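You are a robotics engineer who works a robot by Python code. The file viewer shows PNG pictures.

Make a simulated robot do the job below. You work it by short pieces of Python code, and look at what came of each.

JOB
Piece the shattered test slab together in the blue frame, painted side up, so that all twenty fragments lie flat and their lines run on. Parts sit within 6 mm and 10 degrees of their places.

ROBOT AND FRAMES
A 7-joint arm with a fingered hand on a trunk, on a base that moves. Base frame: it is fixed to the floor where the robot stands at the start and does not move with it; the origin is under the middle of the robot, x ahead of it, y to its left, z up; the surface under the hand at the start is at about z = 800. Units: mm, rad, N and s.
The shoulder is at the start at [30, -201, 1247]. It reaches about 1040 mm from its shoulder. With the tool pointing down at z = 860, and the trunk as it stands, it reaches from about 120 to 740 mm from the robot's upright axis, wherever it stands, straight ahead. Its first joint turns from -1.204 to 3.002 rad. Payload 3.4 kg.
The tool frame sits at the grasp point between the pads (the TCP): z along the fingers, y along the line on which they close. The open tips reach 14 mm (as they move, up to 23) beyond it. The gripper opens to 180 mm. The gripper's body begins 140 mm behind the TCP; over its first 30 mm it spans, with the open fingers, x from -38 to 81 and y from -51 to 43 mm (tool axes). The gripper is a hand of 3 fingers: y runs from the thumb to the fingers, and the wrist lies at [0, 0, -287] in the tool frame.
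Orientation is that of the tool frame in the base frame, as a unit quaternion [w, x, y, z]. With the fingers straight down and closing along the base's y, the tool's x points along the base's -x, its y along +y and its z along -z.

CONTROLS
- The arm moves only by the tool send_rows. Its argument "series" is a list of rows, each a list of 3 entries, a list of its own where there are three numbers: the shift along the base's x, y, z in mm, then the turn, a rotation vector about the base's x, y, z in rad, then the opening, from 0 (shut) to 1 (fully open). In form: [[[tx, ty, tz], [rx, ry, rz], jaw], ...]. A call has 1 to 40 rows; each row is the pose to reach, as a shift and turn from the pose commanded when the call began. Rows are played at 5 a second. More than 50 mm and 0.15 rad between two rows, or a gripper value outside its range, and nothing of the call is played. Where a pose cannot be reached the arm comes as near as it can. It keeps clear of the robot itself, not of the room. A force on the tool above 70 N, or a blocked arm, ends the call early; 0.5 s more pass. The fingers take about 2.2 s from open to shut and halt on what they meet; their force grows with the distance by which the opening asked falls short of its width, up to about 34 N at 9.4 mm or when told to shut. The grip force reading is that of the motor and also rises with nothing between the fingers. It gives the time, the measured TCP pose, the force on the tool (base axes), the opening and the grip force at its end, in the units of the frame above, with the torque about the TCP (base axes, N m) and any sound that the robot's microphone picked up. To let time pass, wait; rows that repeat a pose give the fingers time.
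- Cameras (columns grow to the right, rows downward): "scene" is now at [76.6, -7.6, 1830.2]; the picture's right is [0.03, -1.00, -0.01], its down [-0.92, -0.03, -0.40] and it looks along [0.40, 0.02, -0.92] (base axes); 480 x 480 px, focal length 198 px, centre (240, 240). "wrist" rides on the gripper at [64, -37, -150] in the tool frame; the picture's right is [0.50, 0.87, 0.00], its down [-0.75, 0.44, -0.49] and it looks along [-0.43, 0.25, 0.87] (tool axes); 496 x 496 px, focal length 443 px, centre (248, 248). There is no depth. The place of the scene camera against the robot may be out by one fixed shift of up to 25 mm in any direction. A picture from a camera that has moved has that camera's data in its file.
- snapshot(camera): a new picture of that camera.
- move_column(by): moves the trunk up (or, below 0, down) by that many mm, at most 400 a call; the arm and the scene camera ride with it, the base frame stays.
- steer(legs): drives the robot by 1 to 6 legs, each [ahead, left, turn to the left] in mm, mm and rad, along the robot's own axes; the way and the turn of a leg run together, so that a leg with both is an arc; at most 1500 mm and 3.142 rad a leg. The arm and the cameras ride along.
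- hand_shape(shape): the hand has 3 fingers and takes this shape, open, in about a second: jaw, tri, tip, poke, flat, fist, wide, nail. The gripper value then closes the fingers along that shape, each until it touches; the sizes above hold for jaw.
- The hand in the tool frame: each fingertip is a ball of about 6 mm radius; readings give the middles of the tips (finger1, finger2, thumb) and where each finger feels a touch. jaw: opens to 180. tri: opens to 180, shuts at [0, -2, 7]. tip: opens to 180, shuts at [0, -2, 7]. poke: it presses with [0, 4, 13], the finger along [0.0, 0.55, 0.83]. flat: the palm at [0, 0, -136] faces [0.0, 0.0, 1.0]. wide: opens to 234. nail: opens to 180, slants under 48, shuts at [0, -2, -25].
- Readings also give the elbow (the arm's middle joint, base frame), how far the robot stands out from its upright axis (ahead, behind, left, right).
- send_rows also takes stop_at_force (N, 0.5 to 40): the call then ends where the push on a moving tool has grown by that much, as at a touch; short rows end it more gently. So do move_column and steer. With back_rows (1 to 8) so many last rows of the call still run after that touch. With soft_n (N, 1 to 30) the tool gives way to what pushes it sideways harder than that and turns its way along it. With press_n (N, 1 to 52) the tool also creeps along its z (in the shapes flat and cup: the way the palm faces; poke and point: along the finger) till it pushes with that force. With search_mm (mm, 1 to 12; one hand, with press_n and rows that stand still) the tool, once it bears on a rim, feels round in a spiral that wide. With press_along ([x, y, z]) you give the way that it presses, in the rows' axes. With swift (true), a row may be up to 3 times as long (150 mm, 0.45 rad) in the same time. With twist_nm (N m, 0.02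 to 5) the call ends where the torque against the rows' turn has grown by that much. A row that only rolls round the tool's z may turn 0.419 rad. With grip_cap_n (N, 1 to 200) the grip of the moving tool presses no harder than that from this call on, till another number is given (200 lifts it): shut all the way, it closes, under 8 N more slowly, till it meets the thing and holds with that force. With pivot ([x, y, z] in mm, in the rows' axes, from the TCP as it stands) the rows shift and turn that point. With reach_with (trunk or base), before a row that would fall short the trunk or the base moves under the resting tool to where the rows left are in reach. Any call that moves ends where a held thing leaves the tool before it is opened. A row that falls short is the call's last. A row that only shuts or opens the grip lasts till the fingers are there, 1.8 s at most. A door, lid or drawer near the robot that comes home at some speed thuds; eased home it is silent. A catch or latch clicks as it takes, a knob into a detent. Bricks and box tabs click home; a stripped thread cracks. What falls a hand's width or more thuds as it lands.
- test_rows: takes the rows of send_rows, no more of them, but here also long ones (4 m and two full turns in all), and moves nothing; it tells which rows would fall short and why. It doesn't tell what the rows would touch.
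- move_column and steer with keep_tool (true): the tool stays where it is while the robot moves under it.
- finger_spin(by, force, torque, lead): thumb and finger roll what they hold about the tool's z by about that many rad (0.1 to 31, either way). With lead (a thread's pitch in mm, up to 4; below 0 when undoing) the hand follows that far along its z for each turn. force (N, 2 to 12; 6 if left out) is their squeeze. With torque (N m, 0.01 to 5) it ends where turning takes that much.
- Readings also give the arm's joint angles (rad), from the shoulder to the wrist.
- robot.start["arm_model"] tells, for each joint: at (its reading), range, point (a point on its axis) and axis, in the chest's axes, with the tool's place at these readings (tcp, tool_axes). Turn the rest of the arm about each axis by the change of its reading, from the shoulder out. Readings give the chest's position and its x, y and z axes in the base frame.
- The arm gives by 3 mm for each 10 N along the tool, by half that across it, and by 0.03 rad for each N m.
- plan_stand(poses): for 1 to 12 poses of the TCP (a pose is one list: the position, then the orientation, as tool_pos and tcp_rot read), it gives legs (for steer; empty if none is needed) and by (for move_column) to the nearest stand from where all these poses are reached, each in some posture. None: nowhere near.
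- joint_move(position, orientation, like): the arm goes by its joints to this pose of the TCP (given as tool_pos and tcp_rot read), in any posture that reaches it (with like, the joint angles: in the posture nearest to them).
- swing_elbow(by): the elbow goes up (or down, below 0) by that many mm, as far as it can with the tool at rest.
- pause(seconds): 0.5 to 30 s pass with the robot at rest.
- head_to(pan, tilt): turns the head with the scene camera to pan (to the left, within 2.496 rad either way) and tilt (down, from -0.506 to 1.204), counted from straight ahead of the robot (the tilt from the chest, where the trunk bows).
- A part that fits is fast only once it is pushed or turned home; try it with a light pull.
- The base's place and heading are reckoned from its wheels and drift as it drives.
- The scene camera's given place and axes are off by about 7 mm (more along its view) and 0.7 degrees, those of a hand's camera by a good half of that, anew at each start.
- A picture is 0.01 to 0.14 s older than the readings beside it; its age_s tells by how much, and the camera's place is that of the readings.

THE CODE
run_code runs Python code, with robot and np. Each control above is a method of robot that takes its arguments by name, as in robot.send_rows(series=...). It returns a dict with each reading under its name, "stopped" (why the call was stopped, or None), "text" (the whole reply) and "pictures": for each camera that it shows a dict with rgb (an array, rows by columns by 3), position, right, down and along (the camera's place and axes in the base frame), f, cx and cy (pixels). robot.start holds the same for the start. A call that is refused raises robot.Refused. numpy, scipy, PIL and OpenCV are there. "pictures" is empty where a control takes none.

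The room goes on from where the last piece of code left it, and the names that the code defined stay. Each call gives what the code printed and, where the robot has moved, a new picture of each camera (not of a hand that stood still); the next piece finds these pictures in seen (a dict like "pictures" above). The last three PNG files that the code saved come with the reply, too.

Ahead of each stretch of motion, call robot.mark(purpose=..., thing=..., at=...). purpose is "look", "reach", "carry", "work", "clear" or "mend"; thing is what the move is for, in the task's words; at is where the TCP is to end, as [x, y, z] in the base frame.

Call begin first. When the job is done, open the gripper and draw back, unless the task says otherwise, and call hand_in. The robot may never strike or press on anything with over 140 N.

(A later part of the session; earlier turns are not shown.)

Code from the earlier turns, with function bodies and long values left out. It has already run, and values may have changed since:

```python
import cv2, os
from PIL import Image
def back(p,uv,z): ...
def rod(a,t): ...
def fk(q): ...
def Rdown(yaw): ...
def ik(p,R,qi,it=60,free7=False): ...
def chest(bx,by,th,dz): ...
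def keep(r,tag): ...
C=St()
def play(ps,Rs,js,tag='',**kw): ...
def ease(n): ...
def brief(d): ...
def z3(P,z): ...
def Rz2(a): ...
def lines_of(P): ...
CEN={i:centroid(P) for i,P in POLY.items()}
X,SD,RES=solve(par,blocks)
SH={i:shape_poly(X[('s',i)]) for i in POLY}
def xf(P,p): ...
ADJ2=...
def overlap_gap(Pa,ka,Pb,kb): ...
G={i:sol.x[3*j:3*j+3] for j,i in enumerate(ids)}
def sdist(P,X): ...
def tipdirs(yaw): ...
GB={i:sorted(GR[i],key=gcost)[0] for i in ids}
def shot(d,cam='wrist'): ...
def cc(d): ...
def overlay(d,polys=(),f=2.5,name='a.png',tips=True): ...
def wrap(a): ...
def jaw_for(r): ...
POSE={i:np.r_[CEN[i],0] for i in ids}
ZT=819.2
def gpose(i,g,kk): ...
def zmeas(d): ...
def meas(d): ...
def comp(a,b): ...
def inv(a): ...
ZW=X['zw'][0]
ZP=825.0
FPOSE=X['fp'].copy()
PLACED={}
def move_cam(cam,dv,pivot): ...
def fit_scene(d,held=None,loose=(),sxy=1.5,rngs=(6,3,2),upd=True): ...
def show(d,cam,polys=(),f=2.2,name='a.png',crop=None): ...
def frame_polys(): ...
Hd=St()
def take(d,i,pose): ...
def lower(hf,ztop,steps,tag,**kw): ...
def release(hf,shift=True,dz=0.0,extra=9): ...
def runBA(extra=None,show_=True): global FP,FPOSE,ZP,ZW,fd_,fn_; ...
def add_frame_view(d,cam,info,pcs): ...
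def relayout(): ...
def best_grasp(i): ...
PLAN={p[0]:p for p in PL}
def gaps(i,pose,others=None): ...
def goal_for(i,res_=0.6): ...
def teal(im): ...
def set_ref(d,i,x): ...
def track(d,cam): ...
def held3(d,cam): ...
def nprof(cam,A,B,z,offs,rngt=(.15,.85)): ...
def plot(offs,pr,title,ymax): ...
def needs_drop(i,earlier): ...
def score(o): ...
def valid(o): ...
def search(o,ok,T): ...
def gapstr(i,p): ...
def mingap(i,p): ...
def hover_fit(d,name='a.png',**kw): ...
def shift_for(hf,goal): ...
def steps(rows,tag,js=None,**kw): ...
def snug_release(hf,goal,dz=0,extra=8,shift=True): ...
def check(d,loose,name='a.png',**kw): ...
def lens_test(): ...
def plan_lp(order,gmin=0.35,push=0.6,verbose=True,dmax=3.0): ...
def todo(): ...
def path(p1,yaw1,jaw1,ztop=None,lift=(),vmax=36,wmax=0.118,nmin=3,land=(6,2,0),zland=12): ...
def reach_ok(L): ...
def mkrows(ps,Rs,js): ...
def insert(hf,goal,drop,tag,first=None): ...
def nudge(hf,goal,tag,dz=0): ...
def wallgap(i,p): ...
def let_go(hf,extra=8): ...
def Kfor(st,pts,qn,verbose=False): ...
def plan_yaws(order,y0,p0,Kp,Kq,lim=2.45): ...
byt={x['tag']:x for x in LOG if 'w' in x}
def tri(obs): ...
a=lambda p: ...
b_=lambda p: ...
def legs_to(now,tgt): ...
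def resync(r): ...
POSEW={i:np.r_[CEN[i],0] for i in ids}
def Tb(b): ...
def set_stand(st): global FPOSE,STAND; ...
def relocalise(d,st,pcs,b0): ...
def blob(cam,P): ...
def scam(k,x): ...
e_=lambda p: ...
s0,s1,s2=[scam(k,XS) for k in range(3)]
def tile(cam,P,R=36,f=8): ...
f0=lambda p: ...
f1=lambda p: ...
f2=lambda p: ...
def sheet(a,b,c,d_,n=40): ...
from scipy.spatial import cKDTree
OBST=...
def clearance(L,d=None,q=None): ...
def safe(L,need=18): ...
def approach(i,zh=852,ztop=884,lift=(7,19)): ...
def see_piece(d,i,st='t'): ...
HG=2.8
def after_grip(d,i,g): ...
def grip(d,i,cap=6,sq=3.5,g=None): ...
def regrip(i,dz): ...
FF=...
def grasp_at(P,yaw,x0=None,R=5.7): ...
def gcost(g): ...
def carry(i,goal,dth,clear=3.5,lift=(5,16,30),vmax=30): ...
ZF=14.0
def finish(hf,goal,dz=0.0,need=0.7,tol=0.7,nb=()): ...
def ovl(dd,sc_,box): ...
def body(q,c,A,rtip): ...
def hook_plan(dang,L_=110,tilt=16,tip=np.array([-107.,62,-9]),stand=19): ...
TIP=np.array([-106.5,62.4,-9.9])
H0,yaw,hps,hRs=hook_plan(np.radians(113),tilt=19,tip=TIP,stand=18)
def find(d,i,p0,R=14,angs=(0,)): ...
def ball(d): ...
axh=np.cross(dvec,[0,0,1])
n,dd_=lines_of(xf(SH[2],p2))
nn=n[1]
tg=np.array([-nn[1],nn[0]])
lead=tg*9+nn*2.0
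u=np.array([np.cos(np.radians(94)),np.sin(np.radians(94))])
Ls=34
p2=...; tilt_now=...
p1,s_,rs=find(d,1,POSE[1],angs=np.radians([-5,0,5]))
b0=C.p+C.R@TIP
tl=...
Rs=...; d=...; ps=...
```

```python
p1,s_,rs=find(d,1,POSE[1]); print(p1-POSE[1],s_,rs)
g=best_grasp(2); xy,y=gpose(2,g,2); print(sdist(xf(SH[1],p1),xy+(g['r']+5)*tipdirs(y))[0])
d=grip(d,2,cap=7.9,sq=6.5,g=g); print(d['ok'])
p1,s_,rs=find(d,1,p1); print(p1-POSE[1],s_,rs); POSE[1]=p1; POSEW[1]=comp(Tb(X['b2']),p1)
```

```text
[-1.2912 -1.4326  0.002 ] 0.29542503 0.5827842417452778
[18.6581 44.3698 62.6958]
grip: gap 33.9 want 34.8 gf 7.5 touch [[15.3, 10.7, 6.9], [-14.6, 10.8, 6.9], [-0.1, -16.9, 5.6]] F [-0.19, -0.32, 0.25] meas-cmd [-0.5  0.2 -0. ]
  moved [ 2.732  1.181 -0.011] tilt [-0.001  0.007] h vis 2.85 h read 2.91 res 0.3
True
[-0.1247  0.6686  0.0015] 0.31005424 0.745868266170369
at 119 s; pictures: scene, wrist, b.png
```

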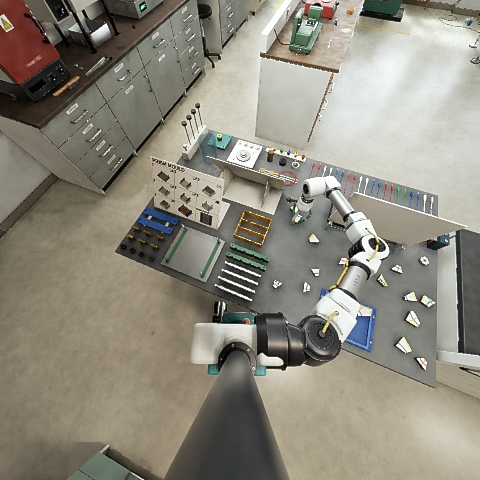

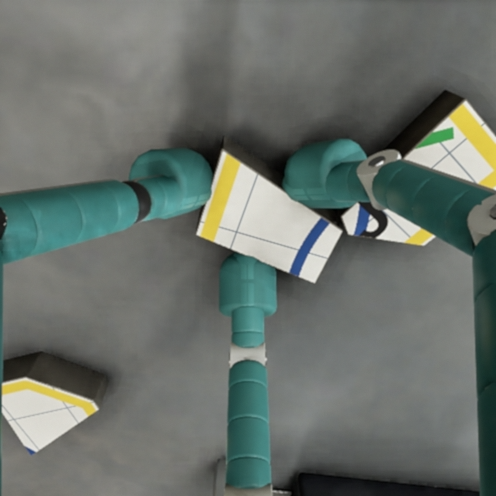

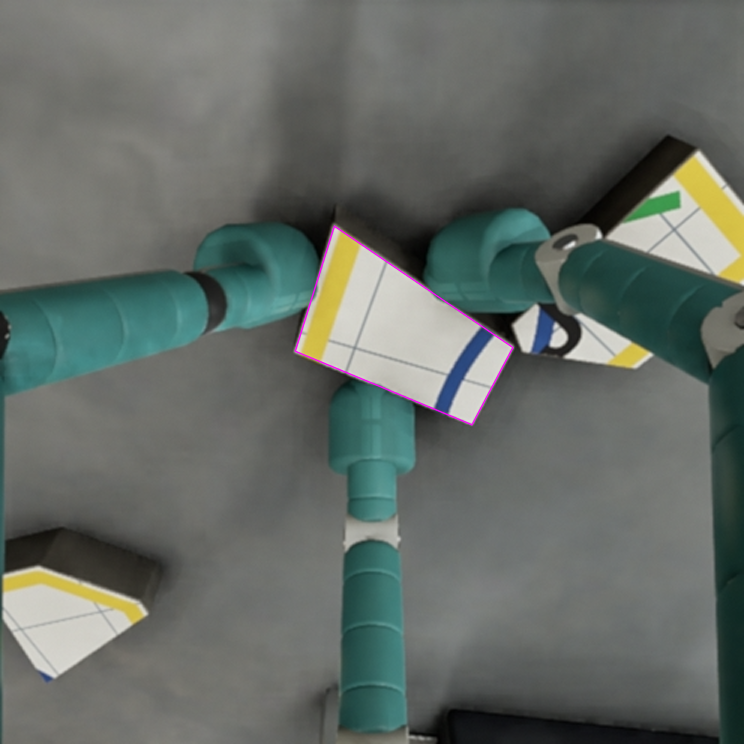

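```python
def path(p1,yaw1,jaw1,ztop=None,lift=(),vmax=36,wmax=0.118,nmin=3,land=(6,2,0),zland=12,ctrl=None):
    p1=np.array(p1,float); ps=[];Rs=[];js=[]; j0=C.jaw
    for h in lift: ps.append(C.p+[0,0,h]);Rs.append(C.R);js.append(j0)
    p0=ps[-1] if ps else C.p; pe=p1+[0,0,zland]; cm=(p0+pe)/2 if ctrl is None else np.r_[ctrl,0]
    tt=np.linspace(0,1,200)[:,None]; B=(1-tt)**2*p0[:2]+2*tt*(1-tt)*cm[:2]+tt**2*pe[:2]; sl=np.r_[0,np.cumsum(np.linalg.norm(np.diff(B,axis=0),axis=1))+1e-9*np.arange(1,200)]
    n=int(max(nmin,np.ceil(np.hypot(sl[-1],pe[2]-p0[2])/vmax),np.ceil(abs(yaw1-C.yaw)/wmax)))
    e=ease(n); bump=0 if ztop is None else max(0,ztop-(p0[2]+pe[2])/2)
    for k,t in enumerate(e):
        u=(k+1)/n; p=np.r_[[np.interp(t*sl[-1],sl,B[:,m]) for m in(0,1)],p0[2]+(pe[2]-p0[2])*(1-(1-u)**2 if pe[2]>p0[2] else u*u)+bump*abs(np.sin(np.pi*u))**0.7*(u<1)]
        ps.append(p);Rs.append(Rdown(C.yaw+(yaw1-C.yaw)*t));js.append(j0+(jaw1-j0)*min(1,t*1.6))
    for h in land: ps.append(p1+[0,0,h]);Rs.append(Rs[-1]);js.append(js[-1])
    return ps,Rs,js
def carry(i,goal,dth,clear=3.5,lift=(5,16,30),vmax=30,ctrl=None,need=18):
    tw=comp(comp(FPOSE,goal),inv(Hd.rel)); yaw=C.yaw+dth+wrap(tw[2]-C.yaw-dth); tgt=np.r_[tw[:2],ZP+18+clear+Hd.h]-FF
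    L=path(tgt,yaw,C.jaw,ztop=tgt[2]+15,lift=lift,vmax=vmax,land=(6,2,0),zland=12,ctrl=ctrl)
    if not reach_ok(L) or not safe(L,need): return None
    robot.mark(purpose='carry',thing='fragment %d'%i,at=[float(x) for x in np.r_[tw[:2],ZP+Hd.h]])
    d=play(*L,tag='hov%d'%i); C.yaw=yaw; d['cmd']=np.r_[C.p,C.yaw]; shot(d); print('hov',i,d['stopped'],'q',d['joint angles'],'gf',d['grip_force'],'gap',d['finger_gap'])
    if d['stopped']: resync(C.last); raise RuntimeError('carry stopped')
    return d
ORDER=[5,7,3,2,1,4,8,13,14,12,11,18,16,6,17,9,15,19,10]
LP=plan_lp(todo()); FF=np.array([-0.7,0.4,0.8]); print(gapstr(2,LP[2]['ins']),'|',gapstr(2,LP[2]['fin']))
d=carry(2,LP[2]['ins'],PLAN[2][3],ctrl=[690,365],need=15); hf=hover_fit(d)
```

```text
LP -151.9 2D:c2.3(-0.5,0.3) 1:c2.3(-0.8,-0.8) 4:c2.3(0.4,1.1) 8D:c2.3(-0.4,-0.2) 13D:c1.5(-0.4,-0.3) 14D:c2.3(1.2,-0.3) 12D:c1.8(-1.4,-0.1) 11D:c2.3(0.1,0.4) 18D:c2.3(-0.0,0.4) 16D:c2.3(-0.0,0.7) 6D:c1.5(0.4,0.7) 17D:c1.0(-0.0,0.7) 9D:c1.5(0.9,-1.5) 15D:c2.3(-1.0,-0.0) 19D:c1.6(-0.6,-0.0) 10D:c1.3(-0.0,-0.0)
7*:3.0/2.3 w1:0.8/0.9 | 7*:1.0/0.3 w1:0.8/0.9
  clearance {'board': (18, 'forearm', 2), 'board2': (53, 'camera', 2), 'mould': (105, 'finger', 5)} q [ 1.12  2.15 -1.69  2.35 -1.77  1.01 -0.77] [ 269. -106. 1331.]
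hov 2 None q [1.136, 2.155, -1.691, 2.379, -1.787, 1.033, -0.745] gf 8.3 gap 33.2
hov2  F [-0.3, -0.4, -0.5] dv [-0.369 -0.79   0.232 -0.001 -0.001 -0.002] nf 6 rms 0.8 tool-cmd [-1.95  1.09  0.81]
  top z 846.70 (+21.5) h 2.9 tilt [0.012 0.008] slip [ 0.99  0.08 -0.03 -0.01 -0.01  0.  ] rms 6.4 | off [-3.97 -0.18] 0.1 | gaps 7*:4.1/3.6 w1:1.2/1.4
at 125 s; pictures: scene, wrist, a.png
```

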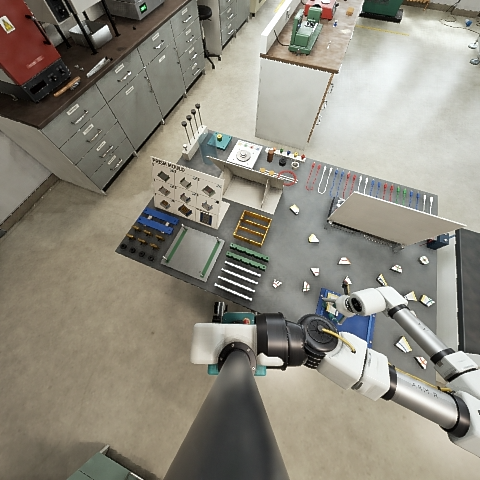

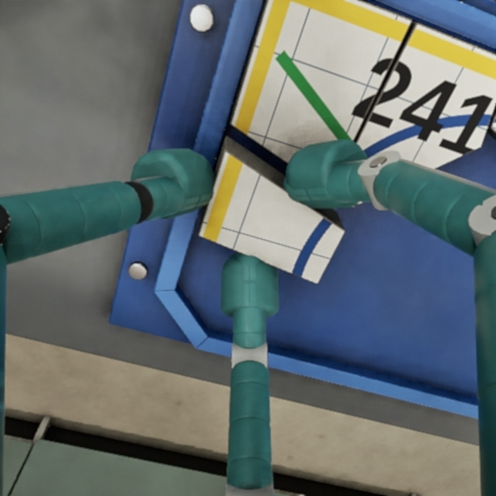

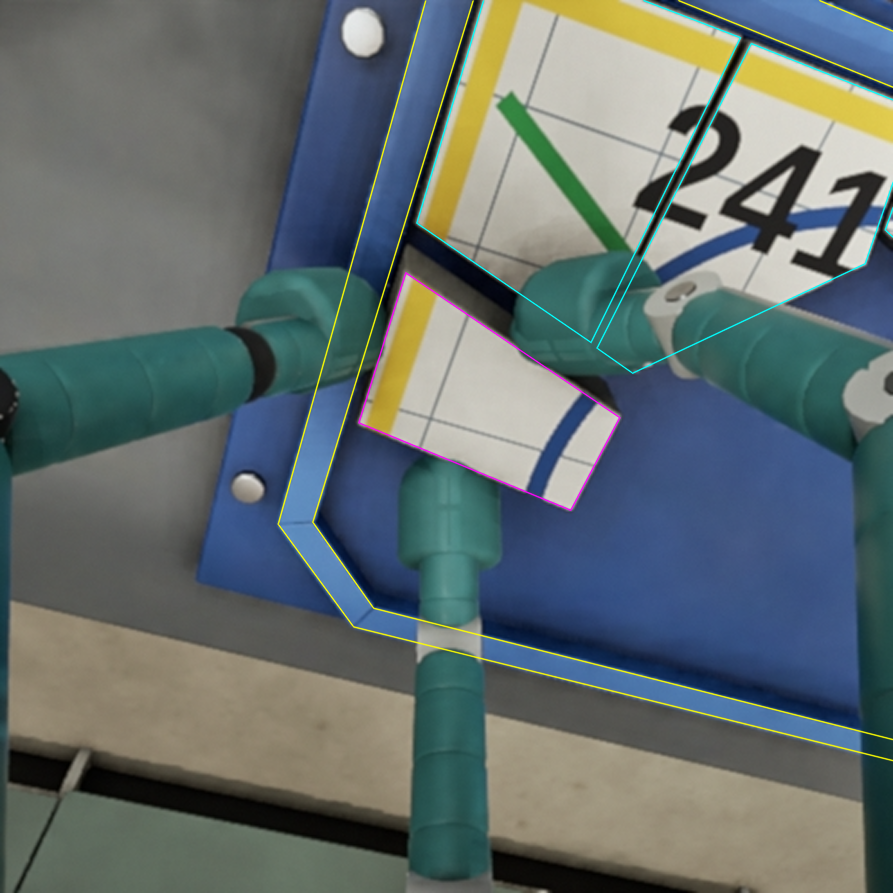

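```python
def insert(hf,goal,drop,tag,then=None):
    dxy,dth=shift_for(hf,goal); dz=(ZP+ZF-hf['tp'][2]) if drop else max(ZP+0.5-hf['x'][3],ZW+13.6-hf['tp'][2])
    clear=hf['x'][3]-18-ZP; big=np.linalg.norm(dxy)+30*abs(dth)
    zs=([-max(0,clear-2.2)] if big>0.5 else [])+([-max(0,clear-1.5)] if big>1.5 else [])
    z=-clear+0.3
    while z>dz+1.2: zs.append(z); z-=2.0 if z>-clear-2 else 3.5
    zs+=[dz]; rows=[(*dxy,z,dth) for z in zs]
    if then is not None:
        d2,t2=shift_for(hf,then); rows+=[(*((dxy+d2)/2),dz,(dth+t2)/2),(*d2,dz,t2)]
    rows.append(rows[-1]); print('  insert shift',dxy.round(2),round(dth,3),np.round(zs,1),np.round(rows[-1],2))
    return steps(rows,tag,stop_at_force=2.5 if then is None else 3.5)
goal=G[2]+[0.9,-0.3,0]
d=insert(hf,G[2]+[-2.8,-0.3,0],True,'low2',then=goal); hf=hover_fit(d,loose=[7])
print({i:(PLACED[i]-G[i]).round(2) for i in PLACED})
```

```text
insert shift [ 1.18 -0.17] -0.002 [ -1.3  -3.2  -5.2  -7.2 -10.4] [  4.88  -0.33 -10.39  -0.  ]
low2  F [-0.5, 0.4, -0.5] dv [-1.145  0.504 -0.295 -0.001 -0.002  0.001] nf 6 rms 0.9 tool-cmd [-2.14  1.47 -0.06]
  top z 835.44 (+10.3) h 2.9 tilt [0.007 0.006] slip [ 1.08 -0.12 -0.02 -0.01 -0.   -0.  ] rms 6.2 | off [0.61 0.02] -0.1 | gaps 7*:0.3/0.3 w1:1.1/1.2
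{20: array([-0.12, -0.11, -0.01]), 5: array([ 0.71,  0.4 , -0.  ]), 7: array([-0.  ,  0.08, -0.  ]), 3: array([-0.19,  1.45,  0.  ])}
at 127 s; pictures: scene, wrist, a.png
```

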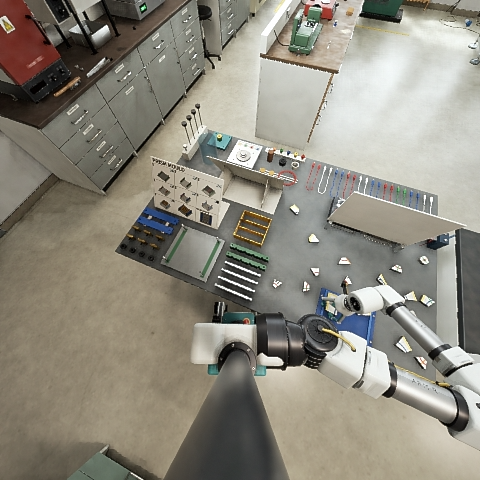

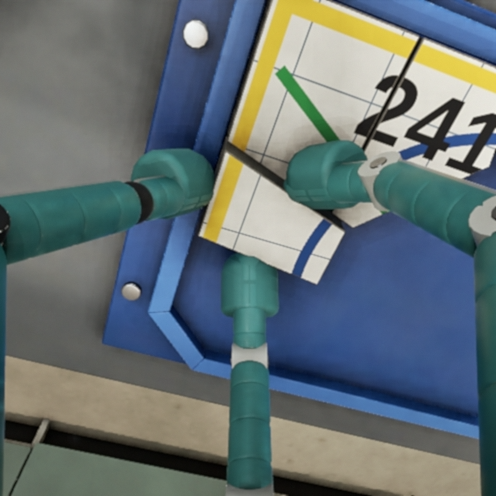

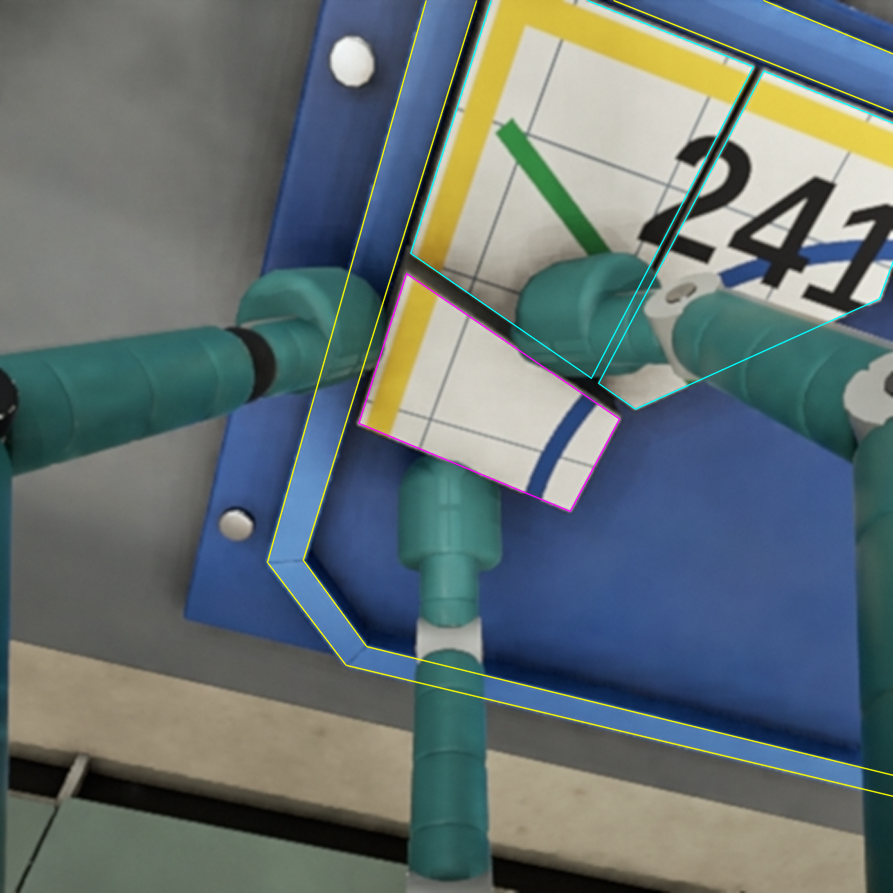

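```python
HID=1.15; print(overlap_gap(xf(SH[20],G[20]),0,xf(SH[2],G[2]),3)); ADJ2.append((20,0,2,3))
d=let_go(hf); cam,info=check(d,[2,7,20])
```

```text
(array([1.7776, 1.7829]), np.float64(4.842612814089368))
rel2 F [-0.18, -0.05, -0.45] gap 42.0 dv [-1.044  0.542 -0.129  0.    -0.002  0.001] nf 6 {'F': 1.0, 20: 0.2, 7: 0.4, 2: 0.7} tool-cmd [-1.34  1.04  0.52]
   2 off [-0.07 -2.61] -0.4 gaps 7*:0.2/0.1 20*:0.2/0.2 w1:3.6/3.5 | z -0.33 tilt [-0.002 -0.006]
   7 off [ 0.2  -0.03] -0.3 gaps 20*:1.0/1.0 2*:0.1/0.2 w0:0.8/0.6 w1:1.1/1.0 | z -0.09 tilt [-0.008 -0.002]
   20 off [ 0.   -0.27] -0.3 gaps 5*:0.2/0.1 7*:1.0/1.0 2*:0.2/0.2 w0:1.0/0.8 | z -0.04 tilt [-0.002 -0.   ]
at 128 s; pictures: scene, wrist, a.png
```

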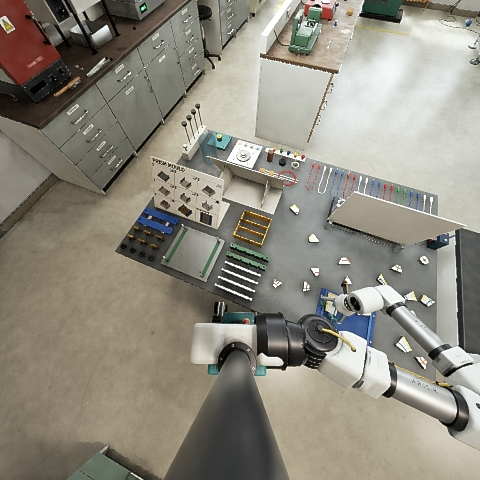

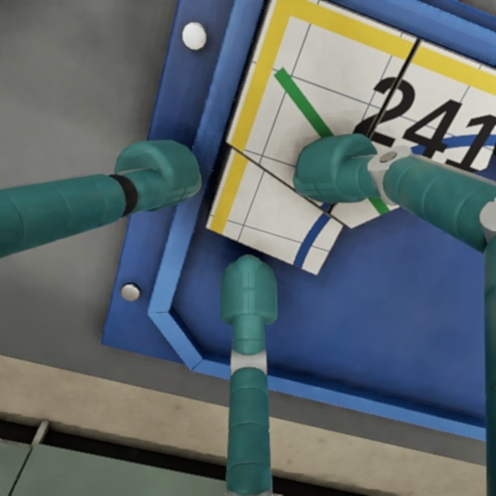

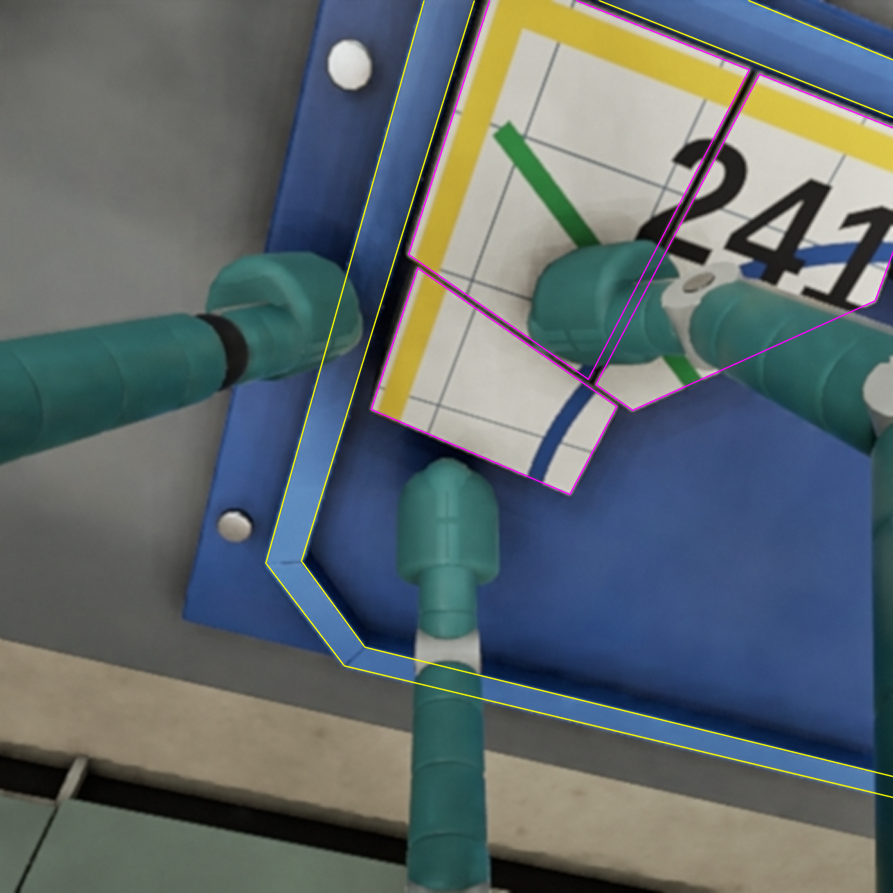

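```python
drel2=d
def posture(st,p,yaw,q,up=0):
    c,A=chest(*st); t0=fk(q)[0]; pt=A.T@(np.array(p)-c)
    for a in np.linspace(.2,1,5): q,e,P_=ik(t0+(pt-t0)*a,A.T@Rdown(yaw),q,free7=True)
    z0=P_[3][2]
    for _ in range(60):
        if fk(q)[2][3][2]-z0>=up: break
        t,Rt,pts,axs=fk(q); J=np.vstack([np.cross(axs,t-pts).T/300,axs.T]); nv=np.linalg.svd(J)[2][-1]
        if fk(q+nv*.01)[2][3][2]<pts[3][2]: nv=-nv
        q,e,P_=ik(pt,A.T@Rdown(yaw),q+nv*.05,free7=True)
    S,r_,nm=body(q,c,A,33); w={o:round(float((tr.query(S)[0]-r_).min())) for o,tr in OBST.items()}
    return round(e,3),q.round(2),(c+A@P_[3]).round(),{k:v for k,v in w.items() if v<60}
qA=np.array(byt['hov7']['joint angles'])
for st in ((152,244,0,0),(160,290,0,0),(180,330,0,0)):
    print(st)
    for up in (0,40,70): print('  4 up',up,posture(st,[843,225,855],2.9,qA,up))
    for i in (9,12,15): print('  ',i,posture(st,np.r_[CEN[i],855],2.0,qA))
    for i in (4,8,1): print('  place',i,posture(st,np.r_[comp(X['fp'],G[i])[:2],875],2.0,qA))
print('B');
for up in (0,40,70): print('  4 up',up,posture((226,449,.33,0),[843,225,855],2.9,np.array(byt['hov7']['joint angles']),up))
for st in ((225,120,0.1,0),(215,100,0.2,0),(200,60,0.25,0),(225,60,0.0,0)): print(st,posture(st,np.r_[CEN[10],822],1.5,qA),posture(st,np.r_[CEN[10],870],1.5,qA)[0],posture(st,[492,-15,860],1.5,qA))
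```

```text
(152, 244, 0, 0)
  4 up 0 (np.float64(0.0), array([ 1.41,  0.17, -1.43,  0.73, -1.78,  1.49, -0.78]), array([ 560.,   10., 1176.]), {'board': 0})
  4 up 40 (np.float64(0.0), array([ 1.55,  0.16, -1.84,  0.72, -1.4 ,  1.34, -0.78]), array([ 566.,   13., 1217.]), {'board': 0})
  4 up 70 (np.float64(0.001), array([ 1.65,  0.12, -2.14,  0.74, -1.1 ,  1.23, -0.8 ]), array([ 568.,   22., 1246.]), {'board': 2})
   9 (np.float64(0.0), array([ 1.37,  0.77, -1.36,  0.63, -1.7 ,  1.46, -0.58]), array([ 474., -203., 1185.]), {'board': 24})
   12 (np.float64(0.0), array([ 1.29,  1.14, -1.37,  0.84, -1.61,  1.42, -0.74]), array([ 364., -294., 1195.]), {'post': 7})
   15 (np.float64(0.001), array([ 1.12,  1.89, -1.53,  1.76, -1.49,  1.13, -0.58]), array([ 101., -332., 1291.]), {'post': 45})
  place 4 (np.float64(0.0), array([ 1.21,  1.08, -1.42,  2.4 , -1.84,  1.57,  0.88]), array([ 376., -282., 1171.]), {})
  place 8 (np.float64(0.0), array([ 1.18,  1.47, -1.42,  2.42, -1.81,  1.42,  0.53]), array([ 247., -337., 1223.]), {})
  place 1 (np.float64(0.0), array([ 1.17,  1.61, -1.43,  2.34, -1.76,  1.36,  0.33]), array([ 201., -343., 1244.]), {})
(160, 290, 0, 0)
  4 up 0 (np.float64(0.001), array([ 1.4 ,  0.29, -1.43,  0.85, -1.77,  1.5 , -0.77]), array([ 561.,    9., 1174.]), {'board': 0})
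  4 up 40 (np.float64(0.001), array([ 1.54,  0.28, -1.78,  0.85, -1.47,  1.36, -0.77]), array([ 567.,   11., 1214.]), {'board': -1})
  4 up 70 (np.float64(0.001), array([ 1.64,  0.25, -2.05,  0.86, -1.22,  1.24, -0.79]), array([ 570.,   19., 1246.]), {'board': 1})
   9 (np.float64(0.001), array([ 1.38,  0.79, -1.36,  0.53, -1.69,  1.45, -0.7 ]), array([ 478., -161., 1187.]), {'board': 24})
   12 (np.float64(0.0), array([ 1.3 ,  1.12, -1.37,  0.68, -1.6 ,  1.42, -0.88]), array([ 378., -245., 1195.]), {'post': 10})
   15 (np.float64(0.001), array([ 1.13,  1.9 , -1.56,  1.63, -1.43,  1.13, -0.73]), array([ 107., -286., 1291.]), {'post': 51})
  place 4 (np.float64(0.0), array([ 1.19,  1.26, -1.42,  2.42, -1.83,  1.51,  0.73]), array([ 326., -269., 1193.]), {})
  place 8 (np.float64(0.0), array([ 1.17,  1.63, -1.43,  2.39, -1.78,  1.35,  0.35]), array([ 199., -297., 1248.]), {})
  place 1 (np.float64(0.0), array([ 1.16,  1.74, -1.44,  2.29, -1.73,  1.29,  0.16]), array([ 163., -296., 1265.]), {})
(180, 330, 0, 0)
  4 up 0 (np.float64(0.0), array([ 1.39,  0.42, -1.44,  1.01, -1.76,  1.5 , -0.75]), array([ 567.,    1., 1172.]), {'board': -2})
  4 up 40 (np.float64(0.001), array([ 1.53,  0.42, -1.75,  1.01, -1.52,  1.36, -0.74]), array([ 574.,    2., 1215.]), {'board': -3})
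  4 up 70 (np.float64(0.001), array([ 1.63,  0.39, -1.96,  1.01, -1.35,  1.26, -0.75]), array([ 577.,    9., 1243.]), {'board': -2})
   9 (np.float64(0.001), array([ 1.37,  0.84, -1.36,  0.52, -1.68,  1.45, -0.77]), array([ 483., -138., 1188.]), {'board': 24})
   12 (np.float64(0.001), array([ 1.3 ,  1.13, -1.37,  0.57, -1.57,  1.42, -1.  ]), array([ 395., -206., 1195.]), {'post': 15})
   15 (np.float64(0.0), array([ 1.14,  1.92, -1.59,  1.53, -1.38,  1.12, -0.86]), array([ 119., -244., 1293.]), {'post': 50})
  place 4 (np.float64(0.0), array([ 1.17,  1.44, -1.43,  2.46, -1.83,  1.44,  0.6 ]), array([ 285., -249., 1218.]), {})
  place 8 (np.float64(0.0), array([ 1.15,  1.79, -1.46,  2.37, -1.75,  1.27,  0.19]), array([ 165., -254., 1274.]), {})
  place 1 (np.float64(0.0), array([ 1.14,  1.87, -1.47,  2.26, -1.69,  1.23, -0.  ]), array([ 139., -249., 1286.]), {})
B
  4 up 0 (np.float64(0.0), array([ 1.28,  1.21, -1.42,  1.52, -1.67,  1.42, -0.69]), array([ 582.,  -11., 1200.]), {'board': -5})
  4 up 40 (np.float64(0.001), array([ 1.63,  1.2 , -1.88,  1.52, -1.55,  1.29, -0.69]), array([ 591.,   -7., 1241.]), {'board': -5})
  4 up 70 (np.float64(0.001), array([ 1.84,  1.16, -2.18,  1.52, -1.45,  1.19, -0.69]), array([ 597.,    1., 1271.]), {'board': -5})
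(225, 120, 0.1, 0) (np.float64(0.001), array([ 1.31,  0.81, -1.33,  0.49, -1.69,  1.41, -0.17]), array([ 577., -306., 1171.]), {'post': 58, 'bluebox': 15}) 0.0 (np.float64(0.002), array([ 1.64,  0.98, -1.98,  2.46, -1.86,  1.32,  1.69]), array([ 543., -355., 1242.]), {})
(215, 100, 0.2, 0) (np.float64(0.0), array([ 1.27,  0.96, -1.33,  0.62, -1.66,  1.4 , -0.08]), array([ 575., -335., 1173.]), {'post': 35, 'bluebox': 15}) 0.0 (np.float64(0.01), array([ 2.1 ,  0.72, -2.52,  2.46, -1.8 ,  0.91,  1.91]), array([ 604., -271., 1369.]), {})
(200, 60, 0.25, 0) (np.float64(0.0), array([ 1.26,  0.98, -1.33,  0.68, -1.66,  1.4 ,  0.  ]), array([ 575., -365., 1174.]), {'post': 11, 'bluebox': 15}) 0.0 (np.float64(0.0), array([ 1.12,  0.97, -1.39,  2.43, -1.92,  1.62,  1.74]), array([ 564., -365., 1139.]), {})
(225, 60, 0.0, 0) (np.float64(0.0), array([ 1.34,  0.64, -1.34,  0.53, -1.74,  1.42, -0.05]), array([ 573., -345., 1167.]), {'post': 27, 'bluebox': 15}) 0.0 (np.float64(0.0), array([ 1.15,  0.71, -1.42,  2.36, -1.93,  1.7 ,  1.67]), array([ 538., -368., 1113.]), {})
at 128 s; pictures: none, as the robot has not moved
```

```python
def gridim(cam,c0,r0,w,h,f=5):
    im=cv2.resize(cam['rgb'][r0:r0+h,c0:c0+w],None,fx=f,fy=f,interpolation=cv2.INTER_CUBIC)
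    for c in range((c0+9)//10*10,c0+w,10): cv2.line(im,((c-c0)*f,0),((c-c0)*f,8),(255,0,0),1); cv2.putText(im,str(c),((c-c0)*f-12,20),0,.38,(255,0,0),1)
    for r_ in range((r0+9)//10*10,r0+h,10): cv2.line(im,(0,(r_-r0)*f),(8,(r_-r0)*f),(255,0,0),1); cv2.putText(im,str(r_),(10,(r_-r0)*f+4),0,.38,(255,0,0),1)
    return im
Image.fromarray(gridim(s0,280,50,200,240,5)).save('a.png'); Image.fromarray(gridim(s1,320,150,160,170,6)).save('b.png'); Image.fromarray(gridim(s2,380,210,100,200,6)).save('c.png')
```

```text
at 128 s; pictures: a.png, b.png, c.png
```

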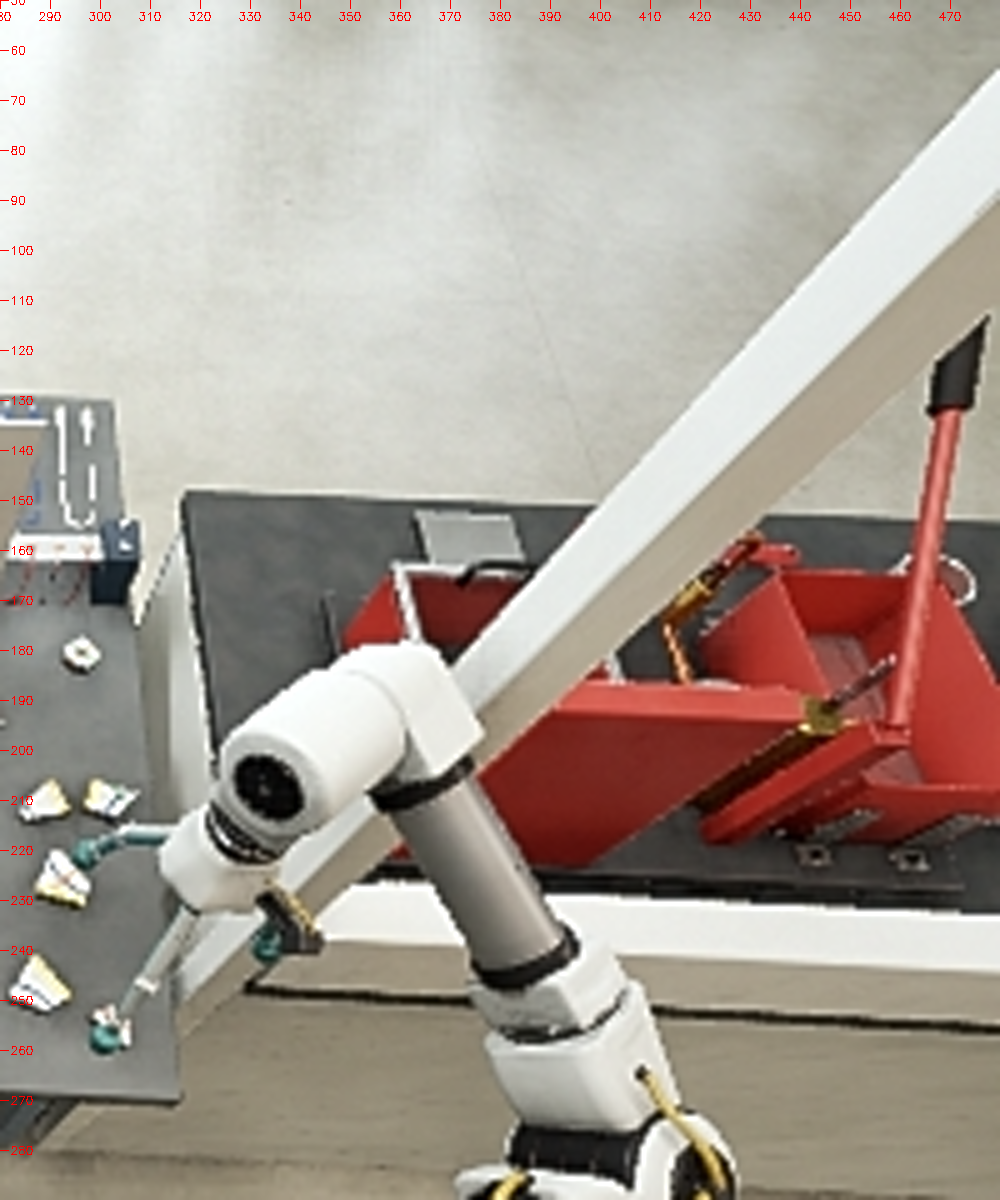

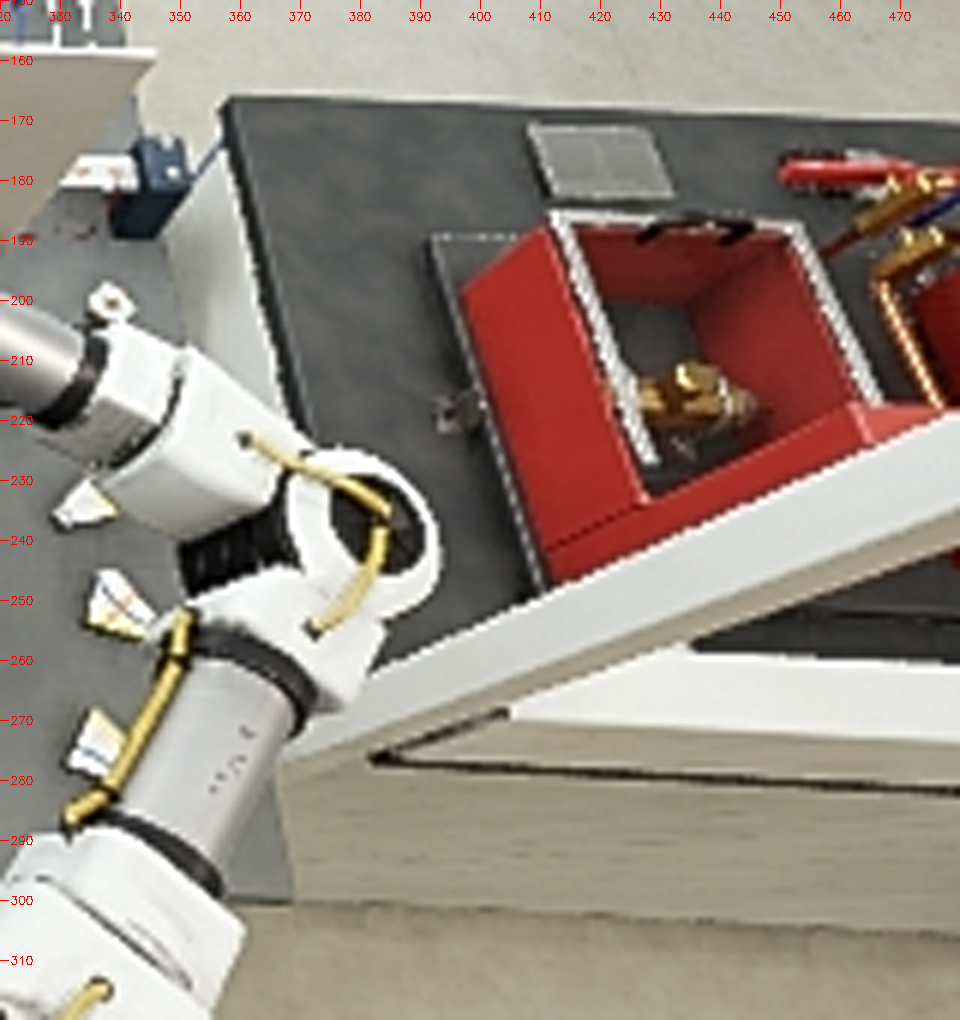

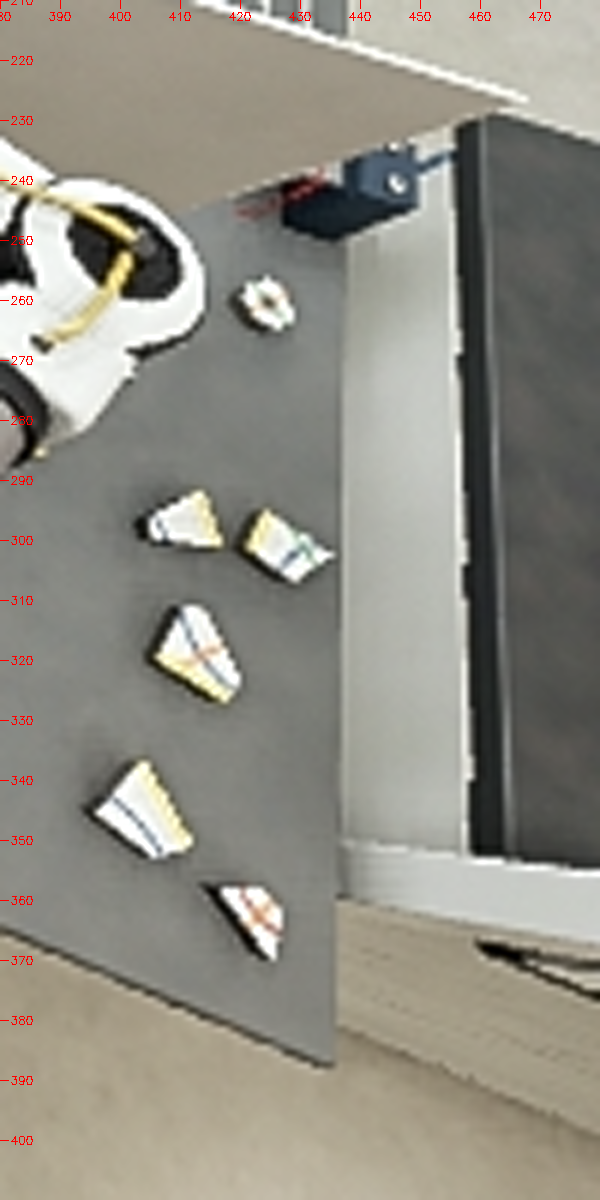

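```python
g0=lambda p:np.array(p)/5+[280,50]; g1=lambda p:np.array(p)/6+[320,150]; g2=lambda p:np.array(p)/6+[380,210]
def vline(obs):
    A=[];b=[]
    for cam,uv in obs:
        p=back(cam,uv,900.)[:2]-cam['position'][:2]; n=np.array([p[1],-p[0]])/np.linalg.norm(p); A.append(n); b.append(n@cam['position'][:2])
    x,res,_,_=np.linalg.lstsq(np.array(A),np.array(b),rcond=None); return x.round(),np.sqrt(res).round(1)
print('post far-left',vline([(s0,g0((995,75))),(s0,g0((460,660))),(s1,g1((950,412))),(s1,g1((380,665))),(s2,g2((345,843))),(s2,g2((595,868)))]))
print('post near-left',vline([(s0,g0((995,200))),(s0,g0((470,718))),(s1,g1((955,515))),(s1,g1((290,765))),(s2,g2((345,895))),(s2,g2((595,945)))]))
CT=tri([(s0,g0((187,492)),0),(s1,g1((232,97)),0),(s2,g2((478,117)),0)]); print('counter',CT,back(s2,g2((510,850)),CT[2]))
BX=tri([(s0,g0((105,553)),0),(s1,g1((145,182)),0),(s2,g2((362,197)),0)]); print('box',BX,back(s0,g0((92,603)),801),back(s1,g1((112,237)),801),back(s2,g2((283,232)),801))
print('red',tri([(s0,g0((395,572)),0),(s1,g1((552,215)),0)]))
for kk in range(-1,4):
    xy,y=gpose(1,GB[1],kk); L=path(np.r_[xy,850],y,.35,ztop=884,lift=(7,19),land=(4,0),zland=11,ctrl=[700,400]); print(kk,round(y,2),clearance(L)[:2])
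```

```text
post far-left (array([ 504., -428.]), array([4.1]))
post near-left (array([ 461., -427.]), array([5.3]))
counter [1153.0021 -501.2687  861.9863] [ 523.75   -482.8254  861.9863]
box [1005.9062 -365.6706  900.0985] [1018.9488 -379.6344  801.    ] [1019.411  -378.9154  801.    ] [1014.1967 -382.9799  801.    ]
red [ 904.065  -656.6601  984.4888]
-1 -1.63 ({'board': (22, 'forearm', 42), 'mould': (68, 'finger', 31), 'board2': (39, 'finger', 38)}, array([ 1.3774,  0.3504, -0.1443,  0.0849, -2.8123,  1.5054,  2.952 ]))
0 0.47 ({'board': (33, 'forearm', 21), 'mould': (69, 'finger', 17), 'board2': (33, 'finger', 22)}, array([ 1.3858,  0.5438, -1.3678,  0.5965, -1.7494,  1.4676,  1.4684]))
1 2.56 ({'board': (33, 'forearm', 18), 'mould': (75, 'finger', 14), 'board2': (33, 'finger', 19)}, array([ 1.3879,  0.5435, -1.3748,  0.5952, -1.7435,  1.4656, -0.6261]))
2 4.66 ({'board': (33, 'forearm', 18), 'mould': (88, 'finger', 15), 'board2': (12, 'camera', 19)}, array([ 1.3906,  0.5443, -1.3843,  0.5963, -1.7356,  1.4632, -2.7195]))
3 6.75 ({'board': (78, 'block', 24), 'mould': (31, 'finger', 31), 'board2': (101, 'finger', 34)}, array([ 1.873 ,  0.6397, -2.5156,  1.6694, -2.3895,  0.6159, -2.952 ]))
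at 128 s; pictures: none, as the robot has not moved
```

```python
OBST['post']=cKDTree(np.concatenate([sheet(np.array([x0,y0,700.]),np.array([x1,y1,700.]),np.array([x0,y0,1600.]),np.array([x1,y1,1600.]),90)[::1] for x0,y0,x1,y1 in((458,-424,508,-425),(458,-424,457,-480),(508,-425,507,-480))]))
OBST['bluebox']=cKDTree(np.r_[sheet(np.array([1003,-364,902.]),np.array([1003,-420,902.]),np.array([1012,-372,800.]),np.array([1012,-420,800.]),15),sheet(np.array([1003,-364,902.]),np.array([1070,-364,902.]),np.array([1012,-372,800.]),np.array([1070,-372,800.]),15)])
OBST['counter']=cKDTree(sheet(np.array([510,-480,865.]),np.array([1150,-498,865.]),np.array([510,-600,865.]),np.array([1150,-600,865.]),60))
def post2(st,p,q):
    c,A=chest(*st); t0=fk(q)[0]; pt=A.T@(np.array(p)-c)
    for a in np.linspace(.25,1,4): q,e,P_=ik(t0+(pt-t0)*a,A.T@Rdown(2.0),q,free7=True)
    S,r_,nm=body(q,c,A,33); m=np.array([n_ not in('camera','finger') for n_ in nm]); return e,q,min(float((tr.query(S[m])[0]-r_[m]).min()) for tr in OBST.values())
picks=[6,8,9,11,12,13,14,15,16,17,18,19]; places=[1,4,8,11,13,14,17]
res_=[]
for bx in (140,170,200):
  for by in (300,340,380):
    for th in (-0.1,0.1):
      for dz in (0,50):
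        st=(bx,by,th,dz); _,q1,_=post2(st,[492,-10,860],qA); bad=[]; sc_=0; mc=99
        for i in picks:
            e,q,cl=post2(st,np.r_[CEN[i],835],q1); pen=max(0,30-cl)/10+max(0,.5-q[3])*10+max(0,q[3]-2.4)*20+max(0,q[1]-2.25)*5+(e>5e-3)*5
            if pen>0: bad.append((i,round(cl),round(q[3],2)))
            sc_+=pen
        for i in places:
            e,q,cl=post2(st,np.r_[comp(X['fp'],G[i])[:2],868],q1); pen=max(0,q[3]-2.4)*20+max(0,q[1]-2.25)*5+max(0,abs(q[5])-1.85)*10+(e>5e-3)*5
            if pen>0: bad.append(('p%d'%i,round(q[3],2),round(q[1],2)))
            sc_+=pen
        res_.append((round(sc_,2),st,bad))
for r_ in sorted(res_)[:8]: print(str(r_).replace('np.float64',''))
```

```text
((2.7), (200, 300, -0.1, 50), [(13, 24, (1.32)), (15, 12, (1.57)), ('p4', (2.42), (1.2))])
((2.91), (170, 300, 0.1, 50), [(13, 25, (1.33)), (15, 16, (1.57)), ('p4', (2.44), (1.4)), ('p13', (2.41), (1.56))])
((3.07), (170, 340, 0.1, 0), [(9, 37, (0.5)), (13, 24, (1.26)), (15, 23, (1.49)), ('p4', (2.46), (1.6)), ('p13', (2.42), (1.75))])
((3.42), (140, 300, 0.1, 0), [(9, 37, (0.42)), (13, 24, (1.3)), (15, 13, (1.57)), ('p4', (2.41), (1.41))])
((3.61), (200, 340, -0.1, 0), [(9, 37, (0.43)), (12, 57, (0.48)), (13, 24, (1.25)), (15, 20, (1.49)), ('p4', (2.45), (1.38)), ('p13', (2.41), (1.52))])
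((3.7), (170, 340, 0.1, 50), [(9, 36, (0.37)), (12, 65, (0.39)), (13, 25, (1.2)), (15, 24, (1.44)), ('p4', (2.41), (1.54))])
((4.34), (170, 300, -0.1, 0), [(9, 37, (0.33)), (13, 24, (1.28)), (15, 10, (1.57))])
((4.48), (200, 380, 0.1, 50), [(9, 35, (0.41)), (12, 81, (0.23)), (13, 28, (1.15)), ('p4', (2.44), (1.72))])
at 128 s; pictures: none, as the robot has not moved
```

```python
def approach(i,zh=850,ztop=882,lift=(7,19),ctrl=None,need=18):
    g=GB[i]; xy,yaw=gpose(i,g,PLAN[i][1]); tgt=np.r_[xy,zh]
    L=path(tgt,yaw,jaw_for(g['r']+9),ztop=ztop,lift=lift,land=(4,0),zland=11,ctrl=ctrl)
    if not reach_ok(L) or not safe(L,need): return None
    robot.mark(purpose='reach',thing='fragment %d'%i,at=[float(x) for x in np.r_[xy,ZT+HG]])
    d=play(*L,tag='pre%d'%i); C.yaw=yaw; d['cmd']=np.r_[C.p,C.yaw]; shot(d); print('pre',i,d['stopped'],'q',d['joint angles'],'elbow',d['elbow'],'meas-cmd',(meas(d)[0]-C.p).round(1)); return d
PLAN[1]=(1,1,2.56,-2.57)
d=approach(1,ctrl=[700,400]); see_piece(d,1,'t1'); d=grip(d,1,cap=7.9,sq=6.5); print(d['ok'])
```

```text
clearance {'board': (33, 'forearm', 18), 'mould': (76, 'finger', 14), 'board2': (33, 'finger', 19)} q [ 1.39  0.54 -1.38  0.6  -1.74  1.46 -0.63] [ 689.  210. 1180.]
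pre 1 None q [1.389, 0.581, -1.374, 0.695, -1.756, 1.478, -0.565] elbow [691.3, 198.9, 1179.4] meas-cmd [-1.2  0.2  0.7]
seen 1 0.87 [-0.793 -1.563 -0.004] [-0.1 -0.3  0.1  0.1 -0.9 -0.4 -0.  -0.  -0.1 -0.3]
gap, margin [1.9538 2.0447] rms 0.246
  v [ 0.    -0.     0.257 -0.     0.     0.   ] res 0.11
grip: gap 39.8 want 40.0 gf 8.4 touch [[17.4, 10.4, 5.7], [-18.2, 11.6, 6.9], [-1.0, -19.2, 6.2]] F [0.22, -0.24, 0.1] meas-cmd [-1.   0.7  1.3]
  moved [-1.971 -1.371 -0.001] tilt [ 0.01  -0.002] h vis 2.95 h read 3.32 res 0.4
True
at 136 s; pictures: scene, wrist, b.png
```

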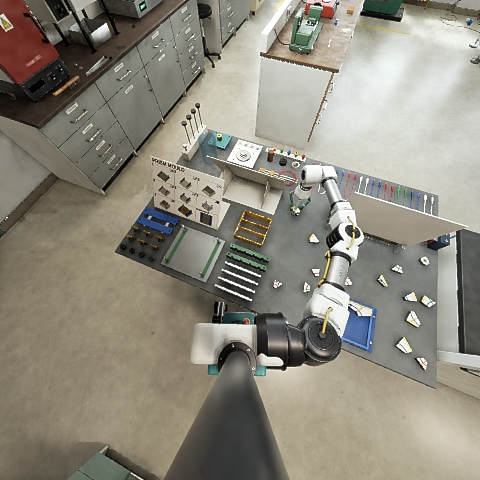

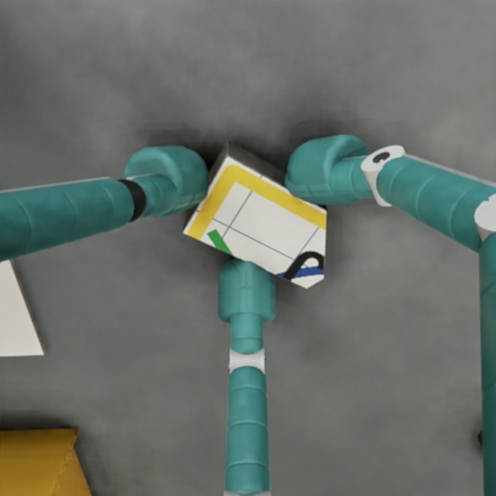

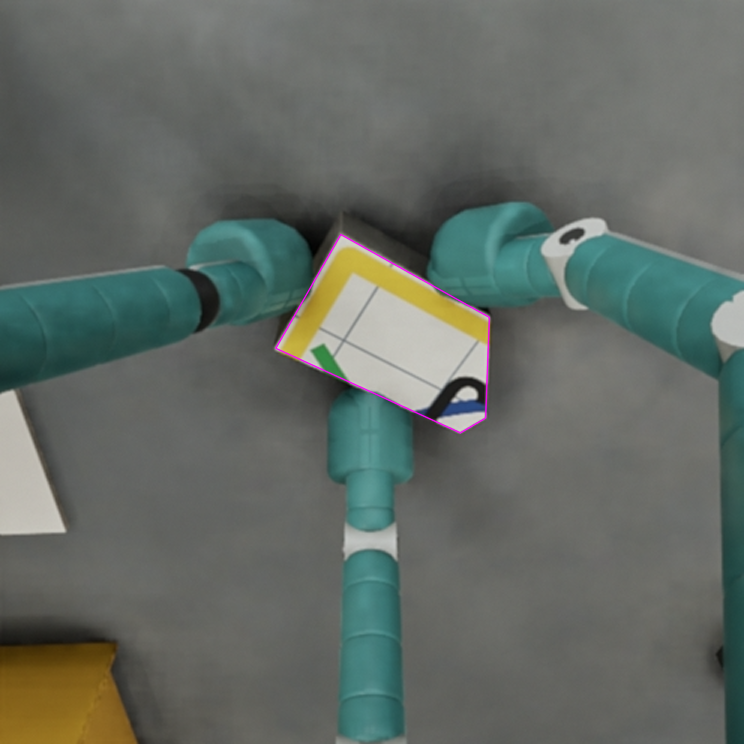

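```python
Hd.holding=1
L=path([625,130,866],0.45,C.jaw,ztop=870,lift=(5,16,30),vmax=30,land=(),zland=0,ctrl=[720,390])
if reach_ok(L) and safe(L):
    robot.mark(purpose='carry',thing='fragment 1',at=[427,-80,828])
    d=play(*L,tag='carry1'); C.yaw=0.45; brief(d)
    if not d['stopped']:
        r=robot.steer(legs=legs_to(np.array(d['robot x, y, heading']),(175,335,0.1))); d=keep(r,'driveA2'); resync(r); shot(d); print(d['text'])
        x,u,rms=track(d,cc(d)); print(u,rms)
        X['b3']=X['b2'].copy(); set_stand(3)
        show(d,cc(d),frame_polys()+[(z3(xf(SH[j],comp(FPOSE,p)),ZP),(0,255,255)) for j,p in PLACED.items()],f=1.8)
```

```text
clearance {'board': (28, 'forearm', 3), 'board2': (41, 'finger', 2), 'mould': (91, 'finger', 7)} q [ 1.1   1.81 -1.42  2.16 -1.67  1.21  1.82] [ 392. -109. 1280.]
carry1 stop None pos [623.0, 128.6, 868.4] rot [-0.004, -0.223, 0.975, 0.001] F [0.1, -0.4, -0.7] gap 38.3 gf 7.9 q [1.121, 1.801, -1.422, 2.171, -1.669, 1.248, 1.838] elb [390.7, -113.0, 1280.3] t 141.6
clock: 143.4
tool_pos: [493.2, -63.3, 868.3]
tcp_rot: [-0.005, -0.113, 0.994, 0.003]
force: [-0.2, 0.7, -2.1]
moment: [0.0, 0.01, 0.0]
finger_gap: 38.1
grip_force: 7.7
shape: jaw
fingertips: [[20.9, 12.5, 6.0], [-22.3, 12.8, 7.4], [0.6, -23.3, 6.3]]
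touch: [[17.0, 11.8, 5.7], [-17.0, 12.2, 7.5], [-0.3, -17.9, 7.7]]
joint angles: [1.119, 1.801, -1.424, 2.169, -1.669, 1.248, 1.836]
elbow: [214.4, -246.1, 1275.0]
trunk travel left (down, up): [-352.0, 190.0]
robot x, y, heading: [172.2, 332.8, 0.098]
stands out: [356.0, 284.0, 269.0, 659.0]
chest position: [187.0, 329.8, 1245.0]
chest axes: [[0.9943, 0.0999, -0.0361], [-0.0998, 0.995, 0.0066], [0.0366, -0.0029, 0.9993]]
head pan, tilt: [0.03, 1.159]
[-0.6907 -0.5542 -0.684  -0.0239  0.0002 -0.0024] 5.219637183334213
at 143 s; pictures: scene, wrist, a.png
```

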